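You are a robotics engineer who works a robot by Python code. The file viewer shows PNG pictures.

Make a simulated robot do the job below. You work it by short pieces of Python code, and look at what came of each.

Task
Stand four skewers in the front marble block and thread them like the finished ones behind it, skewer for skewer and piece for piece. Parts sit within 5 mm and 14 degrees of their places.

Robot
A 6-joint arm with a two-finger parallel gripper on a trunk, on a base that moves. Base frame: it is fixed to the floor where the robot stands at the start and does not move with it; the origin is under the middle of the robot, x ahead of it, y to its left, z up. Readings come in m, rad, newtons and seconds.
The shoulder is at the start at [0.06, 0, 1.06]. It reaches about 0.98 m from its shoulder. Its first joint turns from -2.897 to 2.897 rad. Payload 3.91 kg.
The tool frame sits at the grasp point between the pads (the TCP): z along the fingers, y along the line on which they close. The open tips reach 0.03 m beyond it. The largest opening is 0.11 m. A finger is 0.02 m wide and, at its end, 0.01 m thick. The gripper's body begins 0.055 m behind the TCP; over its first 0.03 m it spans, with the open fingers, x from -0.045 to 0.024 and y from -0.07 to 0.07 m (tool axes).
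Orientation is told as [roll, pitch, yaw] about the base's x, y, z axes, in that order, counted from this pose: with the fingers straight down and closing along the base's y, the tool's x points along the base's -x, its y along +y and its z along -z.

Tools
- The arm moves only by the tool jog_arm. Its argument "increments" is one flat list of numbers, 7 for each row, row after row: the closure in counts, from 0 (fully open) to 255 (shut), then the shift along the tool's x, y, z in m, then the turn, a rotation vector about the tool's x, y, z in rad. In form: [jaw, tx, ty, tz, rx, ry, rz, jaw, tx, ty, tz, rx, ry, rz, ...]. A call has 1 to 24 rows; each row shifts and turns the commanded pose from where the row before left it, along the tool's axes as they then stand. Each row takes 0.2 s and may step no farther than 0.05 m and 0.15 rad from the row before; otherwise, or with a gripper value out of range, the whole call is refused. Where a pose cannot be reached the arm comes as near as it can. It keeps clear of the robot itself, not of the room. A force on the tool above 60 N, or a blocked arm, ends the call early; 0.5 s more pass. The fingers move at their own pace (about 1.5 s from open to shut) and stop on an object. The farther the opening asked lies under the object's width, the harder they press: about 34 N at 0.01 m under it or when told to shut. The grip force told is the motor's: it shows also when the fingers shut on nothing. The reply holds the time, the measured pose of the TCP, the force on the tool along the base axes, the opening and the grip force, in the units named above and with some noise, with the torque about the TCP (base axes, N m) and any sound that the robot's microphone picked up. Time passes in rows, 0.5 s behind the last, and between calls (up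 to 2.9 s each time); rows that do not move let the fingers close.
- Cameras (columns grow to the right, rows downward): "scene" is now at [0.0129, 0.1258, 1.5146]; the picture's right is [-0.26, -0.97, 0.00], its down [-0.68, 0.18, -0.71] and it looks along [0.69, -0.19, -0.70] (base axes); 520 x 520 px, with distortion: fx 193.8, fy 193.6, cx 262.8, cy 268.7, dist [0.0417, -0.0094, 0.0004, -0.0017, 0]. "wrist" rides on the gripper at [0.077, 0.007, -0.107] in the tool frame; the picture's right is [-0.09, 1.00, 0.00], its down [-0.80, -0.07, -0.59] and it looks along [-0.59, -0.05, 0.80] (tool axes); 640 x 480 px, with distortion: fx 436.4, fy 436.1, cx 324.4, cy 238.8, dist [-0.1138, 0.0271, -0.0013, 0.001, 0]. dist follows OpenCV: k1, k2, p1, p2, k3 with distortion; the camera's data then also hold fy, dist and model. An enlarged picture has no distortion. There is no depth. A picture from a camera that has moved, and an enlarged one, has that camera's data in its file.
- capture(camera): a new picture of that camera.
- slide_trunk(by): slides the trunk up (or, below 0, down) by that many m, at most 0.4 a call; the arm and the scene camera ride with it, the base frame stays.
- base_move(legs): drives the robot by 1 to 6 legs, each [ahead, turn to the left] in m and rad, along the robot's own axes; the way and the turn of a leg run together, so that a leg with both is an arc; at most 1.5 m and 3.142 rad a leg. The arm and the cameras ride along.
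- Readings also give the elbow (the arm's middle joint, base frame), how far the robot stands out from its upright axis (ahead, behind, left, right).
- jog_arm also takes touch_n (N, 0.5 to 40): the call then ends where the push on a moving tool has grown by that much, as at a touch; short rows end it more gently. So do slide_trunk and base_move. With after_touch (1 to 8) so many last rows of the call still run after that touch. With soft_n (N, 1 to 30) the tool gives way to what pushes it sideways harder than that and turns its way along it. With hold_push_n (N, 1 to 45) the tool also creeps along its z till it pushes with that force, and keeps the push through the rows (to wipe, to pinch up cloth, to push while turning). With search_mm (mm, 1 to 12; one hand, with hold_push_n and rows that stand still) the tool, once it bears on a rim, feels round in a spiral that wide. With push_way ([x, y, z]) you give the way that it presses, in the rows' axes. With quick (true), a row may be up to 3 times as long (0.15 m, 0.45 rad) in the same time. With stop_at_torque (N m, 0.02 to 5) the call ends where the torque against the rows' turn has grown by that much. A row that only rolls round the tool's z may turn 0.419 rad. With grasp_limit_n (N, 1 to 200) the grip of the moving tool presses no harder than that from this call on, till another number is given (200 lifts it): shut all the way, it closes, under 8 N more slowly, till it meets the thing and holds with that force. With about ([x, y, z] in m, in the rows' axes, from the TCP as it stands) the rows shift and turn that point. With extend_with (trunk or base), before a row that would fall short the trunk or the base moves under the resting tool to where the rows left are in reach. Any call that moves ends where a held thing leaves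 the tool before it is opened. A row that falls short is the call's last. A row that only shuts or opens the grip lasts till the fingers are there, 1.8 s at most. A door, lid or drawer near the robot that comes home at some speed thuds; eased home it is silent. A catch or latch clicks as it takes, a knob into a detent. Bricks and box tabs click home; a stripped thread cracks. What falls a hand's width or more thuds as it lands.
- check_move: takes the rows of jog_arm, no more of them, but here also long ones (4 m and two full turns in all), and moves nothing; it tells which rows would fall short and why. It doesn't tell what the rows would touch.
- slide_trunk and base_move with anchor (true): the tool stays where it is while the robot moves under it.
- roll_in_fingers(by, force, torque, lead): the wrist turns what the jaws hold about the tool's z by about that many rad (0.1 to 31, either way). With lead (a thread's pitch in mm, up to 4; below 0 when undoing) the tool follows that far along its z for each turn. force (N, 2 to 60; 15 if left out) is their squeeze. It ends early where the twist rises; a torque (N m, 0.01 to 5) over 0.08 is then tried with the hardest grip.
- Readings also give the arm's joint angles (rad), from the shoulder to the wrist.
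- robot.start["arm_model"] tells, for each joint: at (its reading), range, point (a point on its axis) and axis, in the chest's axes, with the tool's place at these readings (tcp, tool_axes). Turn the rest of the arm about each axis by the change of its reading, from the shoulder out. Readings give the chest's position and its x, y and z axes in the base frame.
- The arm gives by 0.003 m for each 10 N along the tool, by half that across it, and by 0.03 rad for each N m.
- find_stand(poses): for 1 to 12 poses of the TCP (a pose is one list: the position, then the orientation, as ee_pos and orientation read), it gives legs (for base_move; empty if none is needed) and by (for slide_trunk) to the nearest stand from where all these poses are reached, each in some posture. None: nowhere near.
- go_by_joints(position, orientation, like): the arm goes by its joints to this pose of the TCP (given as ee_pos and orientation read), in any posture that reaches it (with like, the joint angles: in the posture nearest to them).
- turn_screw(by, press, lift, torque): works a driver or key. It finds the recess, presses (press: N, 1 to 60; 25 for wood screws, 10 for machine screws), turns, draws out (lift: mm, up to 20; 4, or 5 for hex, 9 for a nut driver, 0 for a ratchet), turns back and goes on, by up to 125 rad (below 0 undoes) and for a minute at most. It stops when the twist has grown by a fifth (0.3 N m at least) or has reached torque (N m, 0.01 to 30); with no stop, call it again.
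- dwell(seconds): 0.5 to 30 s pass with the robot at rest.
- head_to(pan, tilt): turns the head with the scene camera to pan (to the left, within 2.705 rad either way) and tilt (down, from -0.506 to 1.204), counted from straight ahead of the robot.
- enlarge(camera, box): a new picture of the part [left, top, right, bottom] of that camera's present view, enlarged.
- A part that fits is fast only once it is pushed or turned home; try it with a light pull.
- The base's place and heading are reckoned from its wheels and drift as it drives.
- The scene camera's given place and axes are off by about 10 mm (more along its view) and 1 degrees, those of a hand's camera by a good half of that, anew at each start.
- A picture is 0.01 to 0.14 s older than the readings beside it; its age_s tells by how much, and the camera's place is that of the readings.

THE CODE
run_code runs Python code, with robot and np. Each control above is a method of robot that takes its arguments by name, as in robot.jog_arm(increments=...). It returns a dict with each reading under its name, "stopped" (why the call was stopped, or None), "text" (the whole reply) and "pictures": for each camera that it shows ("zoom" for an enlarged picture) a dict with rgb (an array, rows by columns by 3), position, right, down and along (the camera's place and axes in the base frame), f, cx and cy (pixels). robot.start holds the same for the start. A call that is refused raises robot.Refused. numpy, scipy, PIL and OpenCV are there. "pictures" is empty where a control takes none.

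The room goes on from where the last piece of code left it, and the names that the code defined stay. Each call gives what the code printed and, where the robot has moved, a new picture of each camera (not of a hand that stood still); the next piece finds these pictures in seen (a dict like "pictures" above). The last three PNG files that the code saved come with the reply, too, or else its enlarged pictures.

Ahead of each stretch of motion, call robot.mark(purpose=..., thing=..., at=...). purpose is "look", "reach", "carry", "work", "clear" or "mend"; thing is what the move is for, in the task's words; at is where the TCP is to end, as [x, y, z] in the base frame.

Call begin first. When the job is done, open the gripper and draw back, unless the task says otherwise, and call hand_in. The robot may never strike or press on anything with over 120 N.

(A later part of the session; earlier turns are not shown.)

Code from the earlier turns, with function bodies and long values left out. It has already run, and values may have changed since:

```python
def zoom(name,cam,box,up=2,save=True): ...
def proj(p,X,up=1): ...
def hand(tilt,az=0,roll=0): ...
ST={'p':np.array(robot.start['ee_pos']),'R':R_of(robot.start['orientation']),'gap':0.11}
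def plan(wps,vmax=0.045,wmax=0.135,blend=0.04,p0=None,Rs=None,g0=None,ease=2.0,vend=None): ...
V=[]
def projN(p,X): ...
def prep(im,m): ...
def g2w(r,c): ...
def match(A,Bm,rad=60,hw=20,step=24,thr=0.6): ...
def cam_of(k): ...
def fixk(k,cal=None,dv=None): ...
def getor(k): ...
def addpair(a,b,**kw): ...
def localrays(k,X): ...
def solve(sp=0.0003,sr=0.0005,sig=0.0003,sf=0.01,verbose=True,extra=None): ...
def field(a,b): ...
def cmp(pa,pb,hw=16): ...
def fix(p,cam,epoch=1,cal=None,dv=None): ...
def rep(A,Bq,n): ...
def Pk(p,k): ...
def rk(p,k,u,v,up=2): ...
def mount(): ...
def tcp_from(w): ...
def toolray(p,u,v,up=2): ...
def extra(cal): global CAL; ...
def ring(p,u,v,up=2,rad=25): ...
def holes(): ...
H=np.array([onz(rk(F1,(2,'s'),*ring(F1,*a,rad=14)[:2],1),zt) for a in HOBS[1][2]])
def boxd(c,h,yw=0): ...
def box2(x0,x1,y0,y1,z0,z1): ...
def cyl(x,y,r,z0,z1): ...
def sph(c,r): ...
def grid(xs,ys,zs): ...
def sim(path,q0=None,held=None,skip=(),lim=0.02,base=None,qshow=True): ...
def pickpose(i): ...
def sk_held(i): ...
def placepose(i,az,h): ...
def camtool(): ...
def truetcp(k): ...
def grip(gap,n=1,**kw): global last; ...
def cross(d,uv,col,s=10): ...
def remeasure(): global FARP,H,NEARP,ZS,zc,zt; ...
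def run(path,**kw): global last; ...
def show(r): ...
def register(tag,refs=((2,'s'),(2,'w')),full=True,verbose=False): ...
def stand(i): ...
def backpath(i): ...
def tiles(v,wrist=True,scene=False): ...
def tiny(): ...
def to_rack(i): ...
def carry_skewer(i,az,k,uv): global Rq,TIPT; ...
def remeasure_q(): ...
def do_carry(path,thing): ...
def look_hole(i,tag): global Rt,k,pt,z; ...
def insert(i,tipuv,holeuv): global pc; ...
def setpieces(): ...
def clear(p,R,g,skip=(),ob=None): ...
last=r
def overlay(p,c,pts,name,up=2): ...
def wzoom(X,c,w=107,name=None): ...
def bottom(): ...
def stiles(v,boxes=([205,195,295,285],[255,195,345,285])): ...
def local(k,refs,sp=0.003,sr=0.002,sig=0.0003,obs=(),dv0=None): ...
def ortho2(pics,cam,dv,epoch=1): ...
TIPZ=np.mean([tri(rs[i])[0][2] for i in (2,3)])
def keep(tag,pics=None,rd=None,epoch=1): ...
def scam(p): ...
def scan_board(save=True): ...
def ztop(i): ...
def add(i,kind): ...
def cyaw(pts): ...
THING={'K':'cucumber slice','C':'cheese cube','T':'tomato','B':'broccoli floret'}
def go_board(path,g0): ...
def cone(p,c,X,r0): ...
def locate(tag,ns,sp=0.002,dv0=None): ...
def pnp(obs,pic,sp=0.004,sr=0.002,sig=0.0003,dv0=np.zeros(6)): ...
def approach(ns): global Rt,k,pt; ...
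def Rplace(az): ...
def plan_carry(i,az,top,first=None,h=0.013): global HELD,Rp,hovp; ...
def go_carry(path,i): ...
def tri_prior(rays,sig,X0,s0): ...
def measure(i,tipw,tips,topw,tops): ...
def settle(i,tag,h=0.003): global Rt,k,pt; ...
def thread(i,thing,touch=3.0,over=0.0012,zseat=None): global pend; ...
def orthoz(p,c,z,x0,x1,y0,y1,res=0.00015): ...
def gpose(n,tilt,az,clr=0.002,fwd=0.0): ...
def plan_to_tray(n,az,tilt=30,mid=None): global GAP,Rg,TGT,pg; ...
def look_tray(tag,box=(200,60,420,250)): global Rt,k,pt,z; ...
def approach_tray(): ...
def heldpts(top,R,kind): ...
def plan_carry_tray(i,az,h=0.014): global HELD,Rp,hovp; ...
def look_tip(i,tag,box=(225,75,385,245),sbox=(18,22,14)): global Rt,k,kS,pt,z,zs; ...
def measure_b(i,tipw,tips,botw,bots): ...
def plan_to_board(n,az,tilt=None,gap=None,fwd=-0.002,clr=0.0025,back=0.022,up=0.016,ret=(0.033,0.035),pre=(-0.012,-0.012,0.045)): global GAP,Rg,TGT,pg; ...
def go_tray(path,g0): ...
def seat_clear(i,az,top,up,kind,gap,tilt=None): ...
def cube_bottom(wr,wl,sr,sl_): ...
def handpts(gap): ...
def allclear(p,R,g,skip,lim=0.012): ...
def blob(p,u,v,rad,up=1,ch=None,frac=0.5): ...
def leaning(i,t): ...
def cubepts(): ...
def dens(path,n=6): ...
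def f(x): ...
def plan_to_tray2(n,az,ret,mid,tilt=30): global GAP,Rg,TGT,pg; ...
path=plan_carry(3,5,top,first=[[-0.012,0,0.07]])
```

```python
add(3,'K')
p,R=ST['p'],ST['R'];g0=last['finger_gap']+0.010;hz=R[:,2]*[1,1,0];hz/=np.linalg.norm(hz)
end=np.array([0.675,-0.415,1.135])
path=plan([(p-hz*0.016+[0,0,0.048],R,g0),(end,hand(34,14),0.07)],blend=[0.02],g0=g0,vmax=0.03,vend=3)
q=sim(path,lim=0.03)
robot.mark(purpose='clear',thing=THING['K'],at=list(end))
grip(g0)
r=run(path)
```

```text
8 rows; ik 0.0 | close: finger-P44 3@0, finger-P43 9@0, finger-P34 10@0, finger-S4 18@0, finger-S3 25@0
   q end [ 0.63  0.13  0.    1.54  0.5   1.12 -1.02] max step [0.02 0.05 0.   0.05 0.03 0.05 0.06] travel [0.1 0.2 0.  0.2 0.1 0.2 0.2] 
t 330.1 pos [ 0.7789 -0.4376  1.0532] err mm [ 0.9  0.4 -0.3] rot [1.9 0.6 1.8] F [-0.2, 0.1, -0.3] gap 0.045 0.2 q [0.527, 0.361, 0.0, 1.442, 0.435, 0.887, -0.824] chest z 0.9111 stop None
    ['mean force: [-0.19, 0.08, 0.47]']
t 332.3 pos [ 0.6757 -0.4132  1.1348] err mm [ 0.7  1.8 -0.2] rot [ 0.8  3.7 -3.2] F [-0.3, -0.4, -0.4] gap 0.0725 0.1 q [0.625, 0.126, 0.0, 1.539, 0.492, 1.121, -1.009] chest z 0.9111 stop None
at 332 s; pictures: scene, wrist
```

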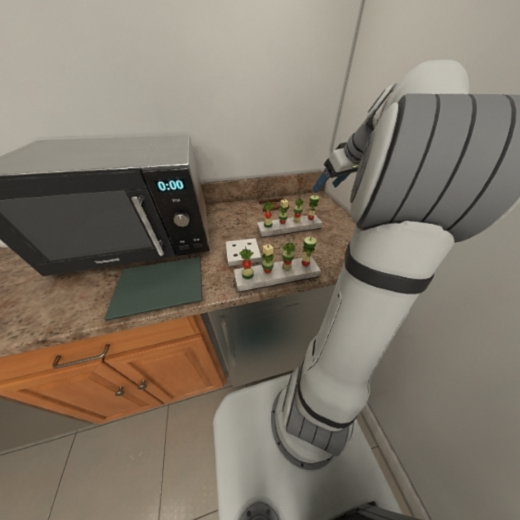

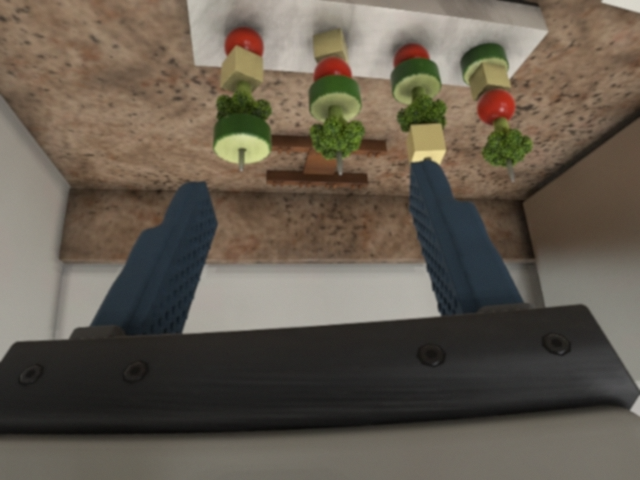

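```python
v=keep('final');tiles(v);k=(len(V)-1,'w');kS=(k[0],'s')
local(k,[(2,'s'),(2,'w'),(16,'w'),(15,'s')]);stiles(v,([205,195,295,285],));local(kS,[(15,'s')],sp=0.001,sr=0.001)
za=zoom('fin_new','scene',[252,178,326,252],save=False)
pts={'t%d'%(i+1):np.r_[H[i,:2],TIPZ] for i in range(4)}
overlay(za,Pk(za,kS),pts,'fin_new');print({n:proj(Pk(za,kS),X,2).round(0) for n,X in pts.items()})
zb=zoom('fin_model','scene',[230,215,326,311])
zc=zoom('fin_w','wrist',[195,0,545,200],save=False);overlay(zc,Pk(zc,k),pts,'fin_w');print({n:proj(Pk(zc,k),X,2).round(0) for n,X in pts.items()})
```

```text
(67, 'w') 752 pts med 0.05 dv [-0.26  0.53 -1.43  0.41  0.25 -0.27] sd [0.13 0.23 0.17 0.26 0.39 0.32]
(67, 's') 349 pts med 0.01 dv [ 0.06  0.18  0.57  0.   -0.16  0.37] sd [0.18 0.25 0.32 0.37 0.29 0.2 ]
fin_new 7.04 times; it has an f, cx and cy of its own 1364.7 75.9 635.6 (520, 520, 3)
{'t1': array([231., 296.]), 't2': array([457., 270.]), 't3': array([677., 244.]), 't4': array([889., 219.])}
fin_model 5.42 times; it has an f, cx and cy of its own 1050.7 177.6 290.7 (520, 520, 3)
fin_w 1.73 times; it has an f, cx and cy of its own 756.5 234.5 469.3 (480, 640, 3)
{'t1': array([1137.,  733.]), 't2': array([843., 723.]), 't3': array([524., 711.]), 't4': array([177., 699.])}
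at 332 s; pictures: fin_new.png, fin_model.png, fin_w.png
```

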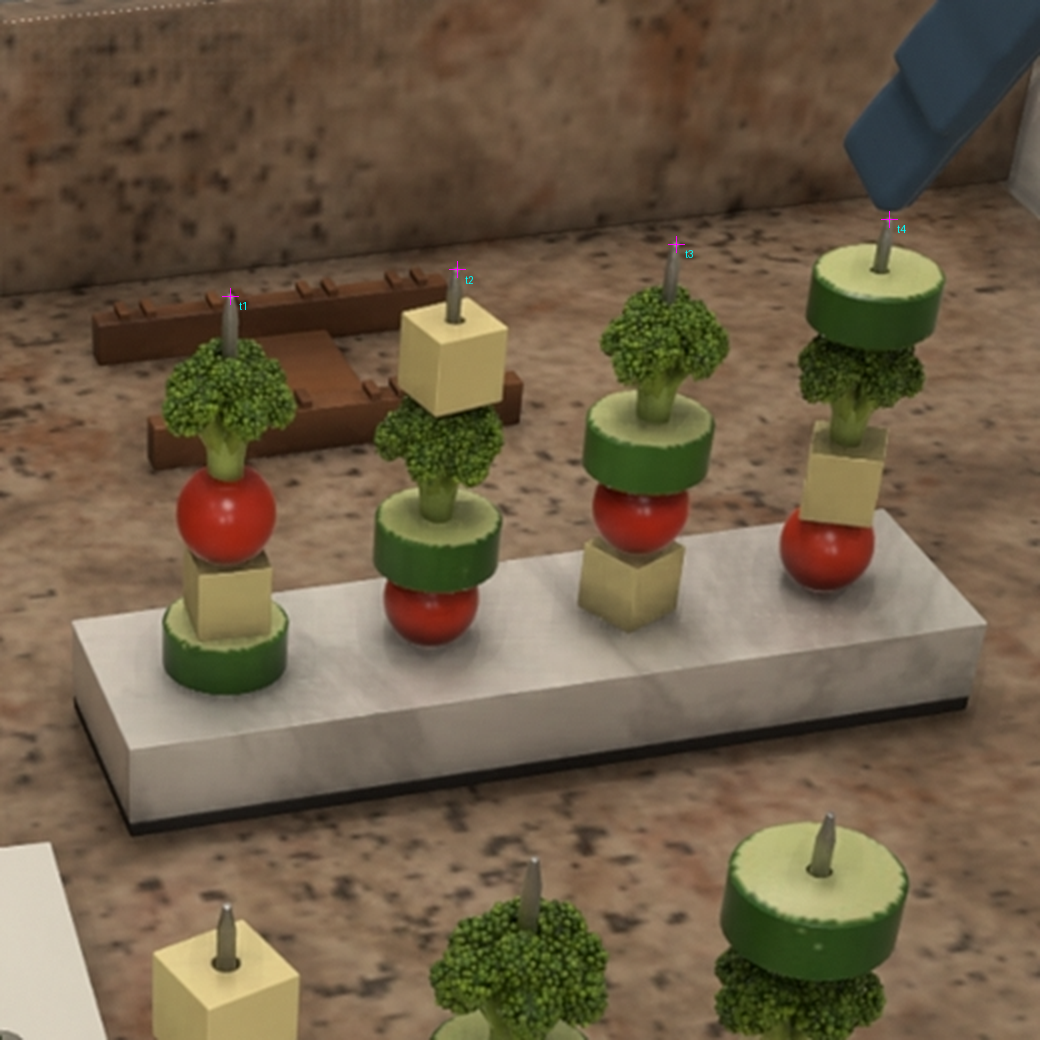

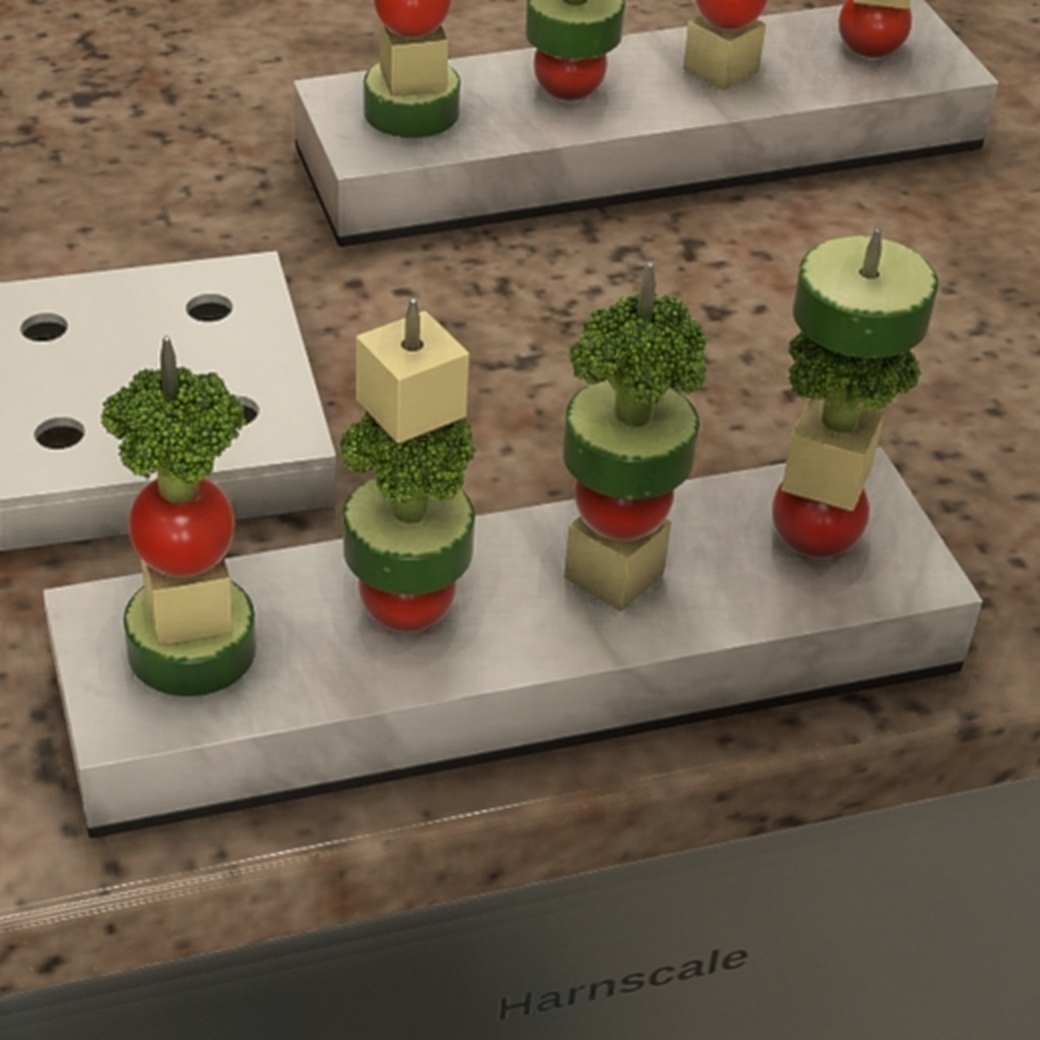

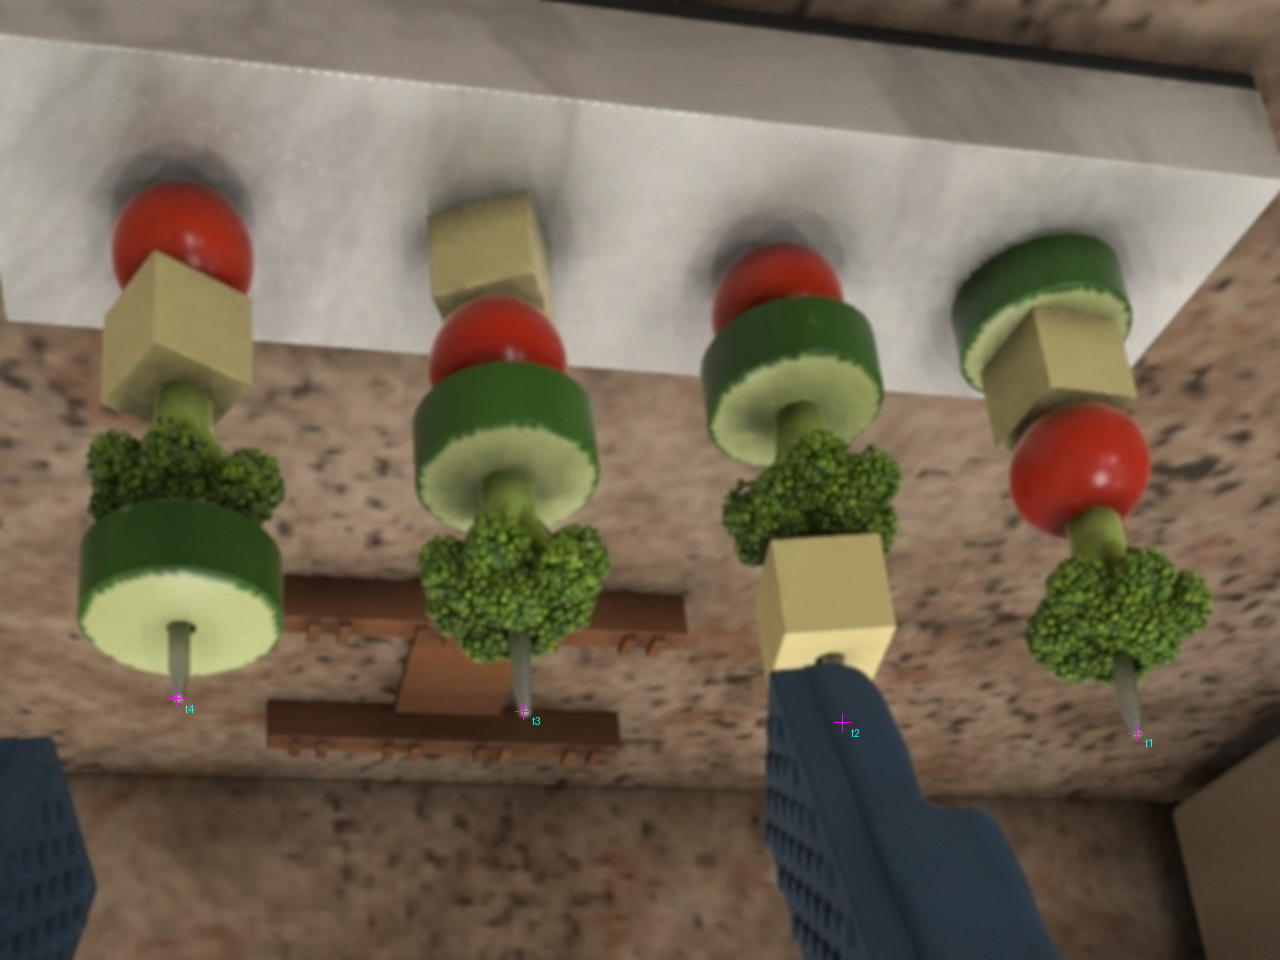

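```python
for i,uv in enumerate([(231,296),(457,269),(675,246),(889,218)]):
    o,d=rk(za,kS,*uv);X=o+d*(TIPZ-o[2])/d[2];print('S%d tip off plumb mm'%(i+1),np.round((X-H[i])[:2]*1e3,1))
def zat(uv,xy):
    o,d=rk(za,kS,*uv);t=((xy-o[:2])@d[:2])/(d[:2]@d[:2]);return (o+d*t)[2]
print('new top faces',zat((455,320),H[1,:2]),zat((880,269),H[3,:2]))
for tip,hole in (((227,906),(226,963)),((829,817),(820,871))):
    o,d=rk(za,kS,*tip);X=o+d*(TIPZ-o[2])/d[2];print('model top face',zat(hole,X[:2]))
```

```text
S1 tip off plumb mm [ 0.2 -0.1]
S2 tip off plumb mm [ 0.5 -0.2]
S3 tip off plumb mm [-1.   0.9]
S4 tip off plumb mm [ 0.7 -0.2]
new top faces 1.0352656079004994 1.0350699190207462
model top face 1.035352042947356
model top face 1.0360241762689102
at 332 s; pictures: none, as the robot has not moved
```

Request:
hand_in()

```text
Handed in.
```

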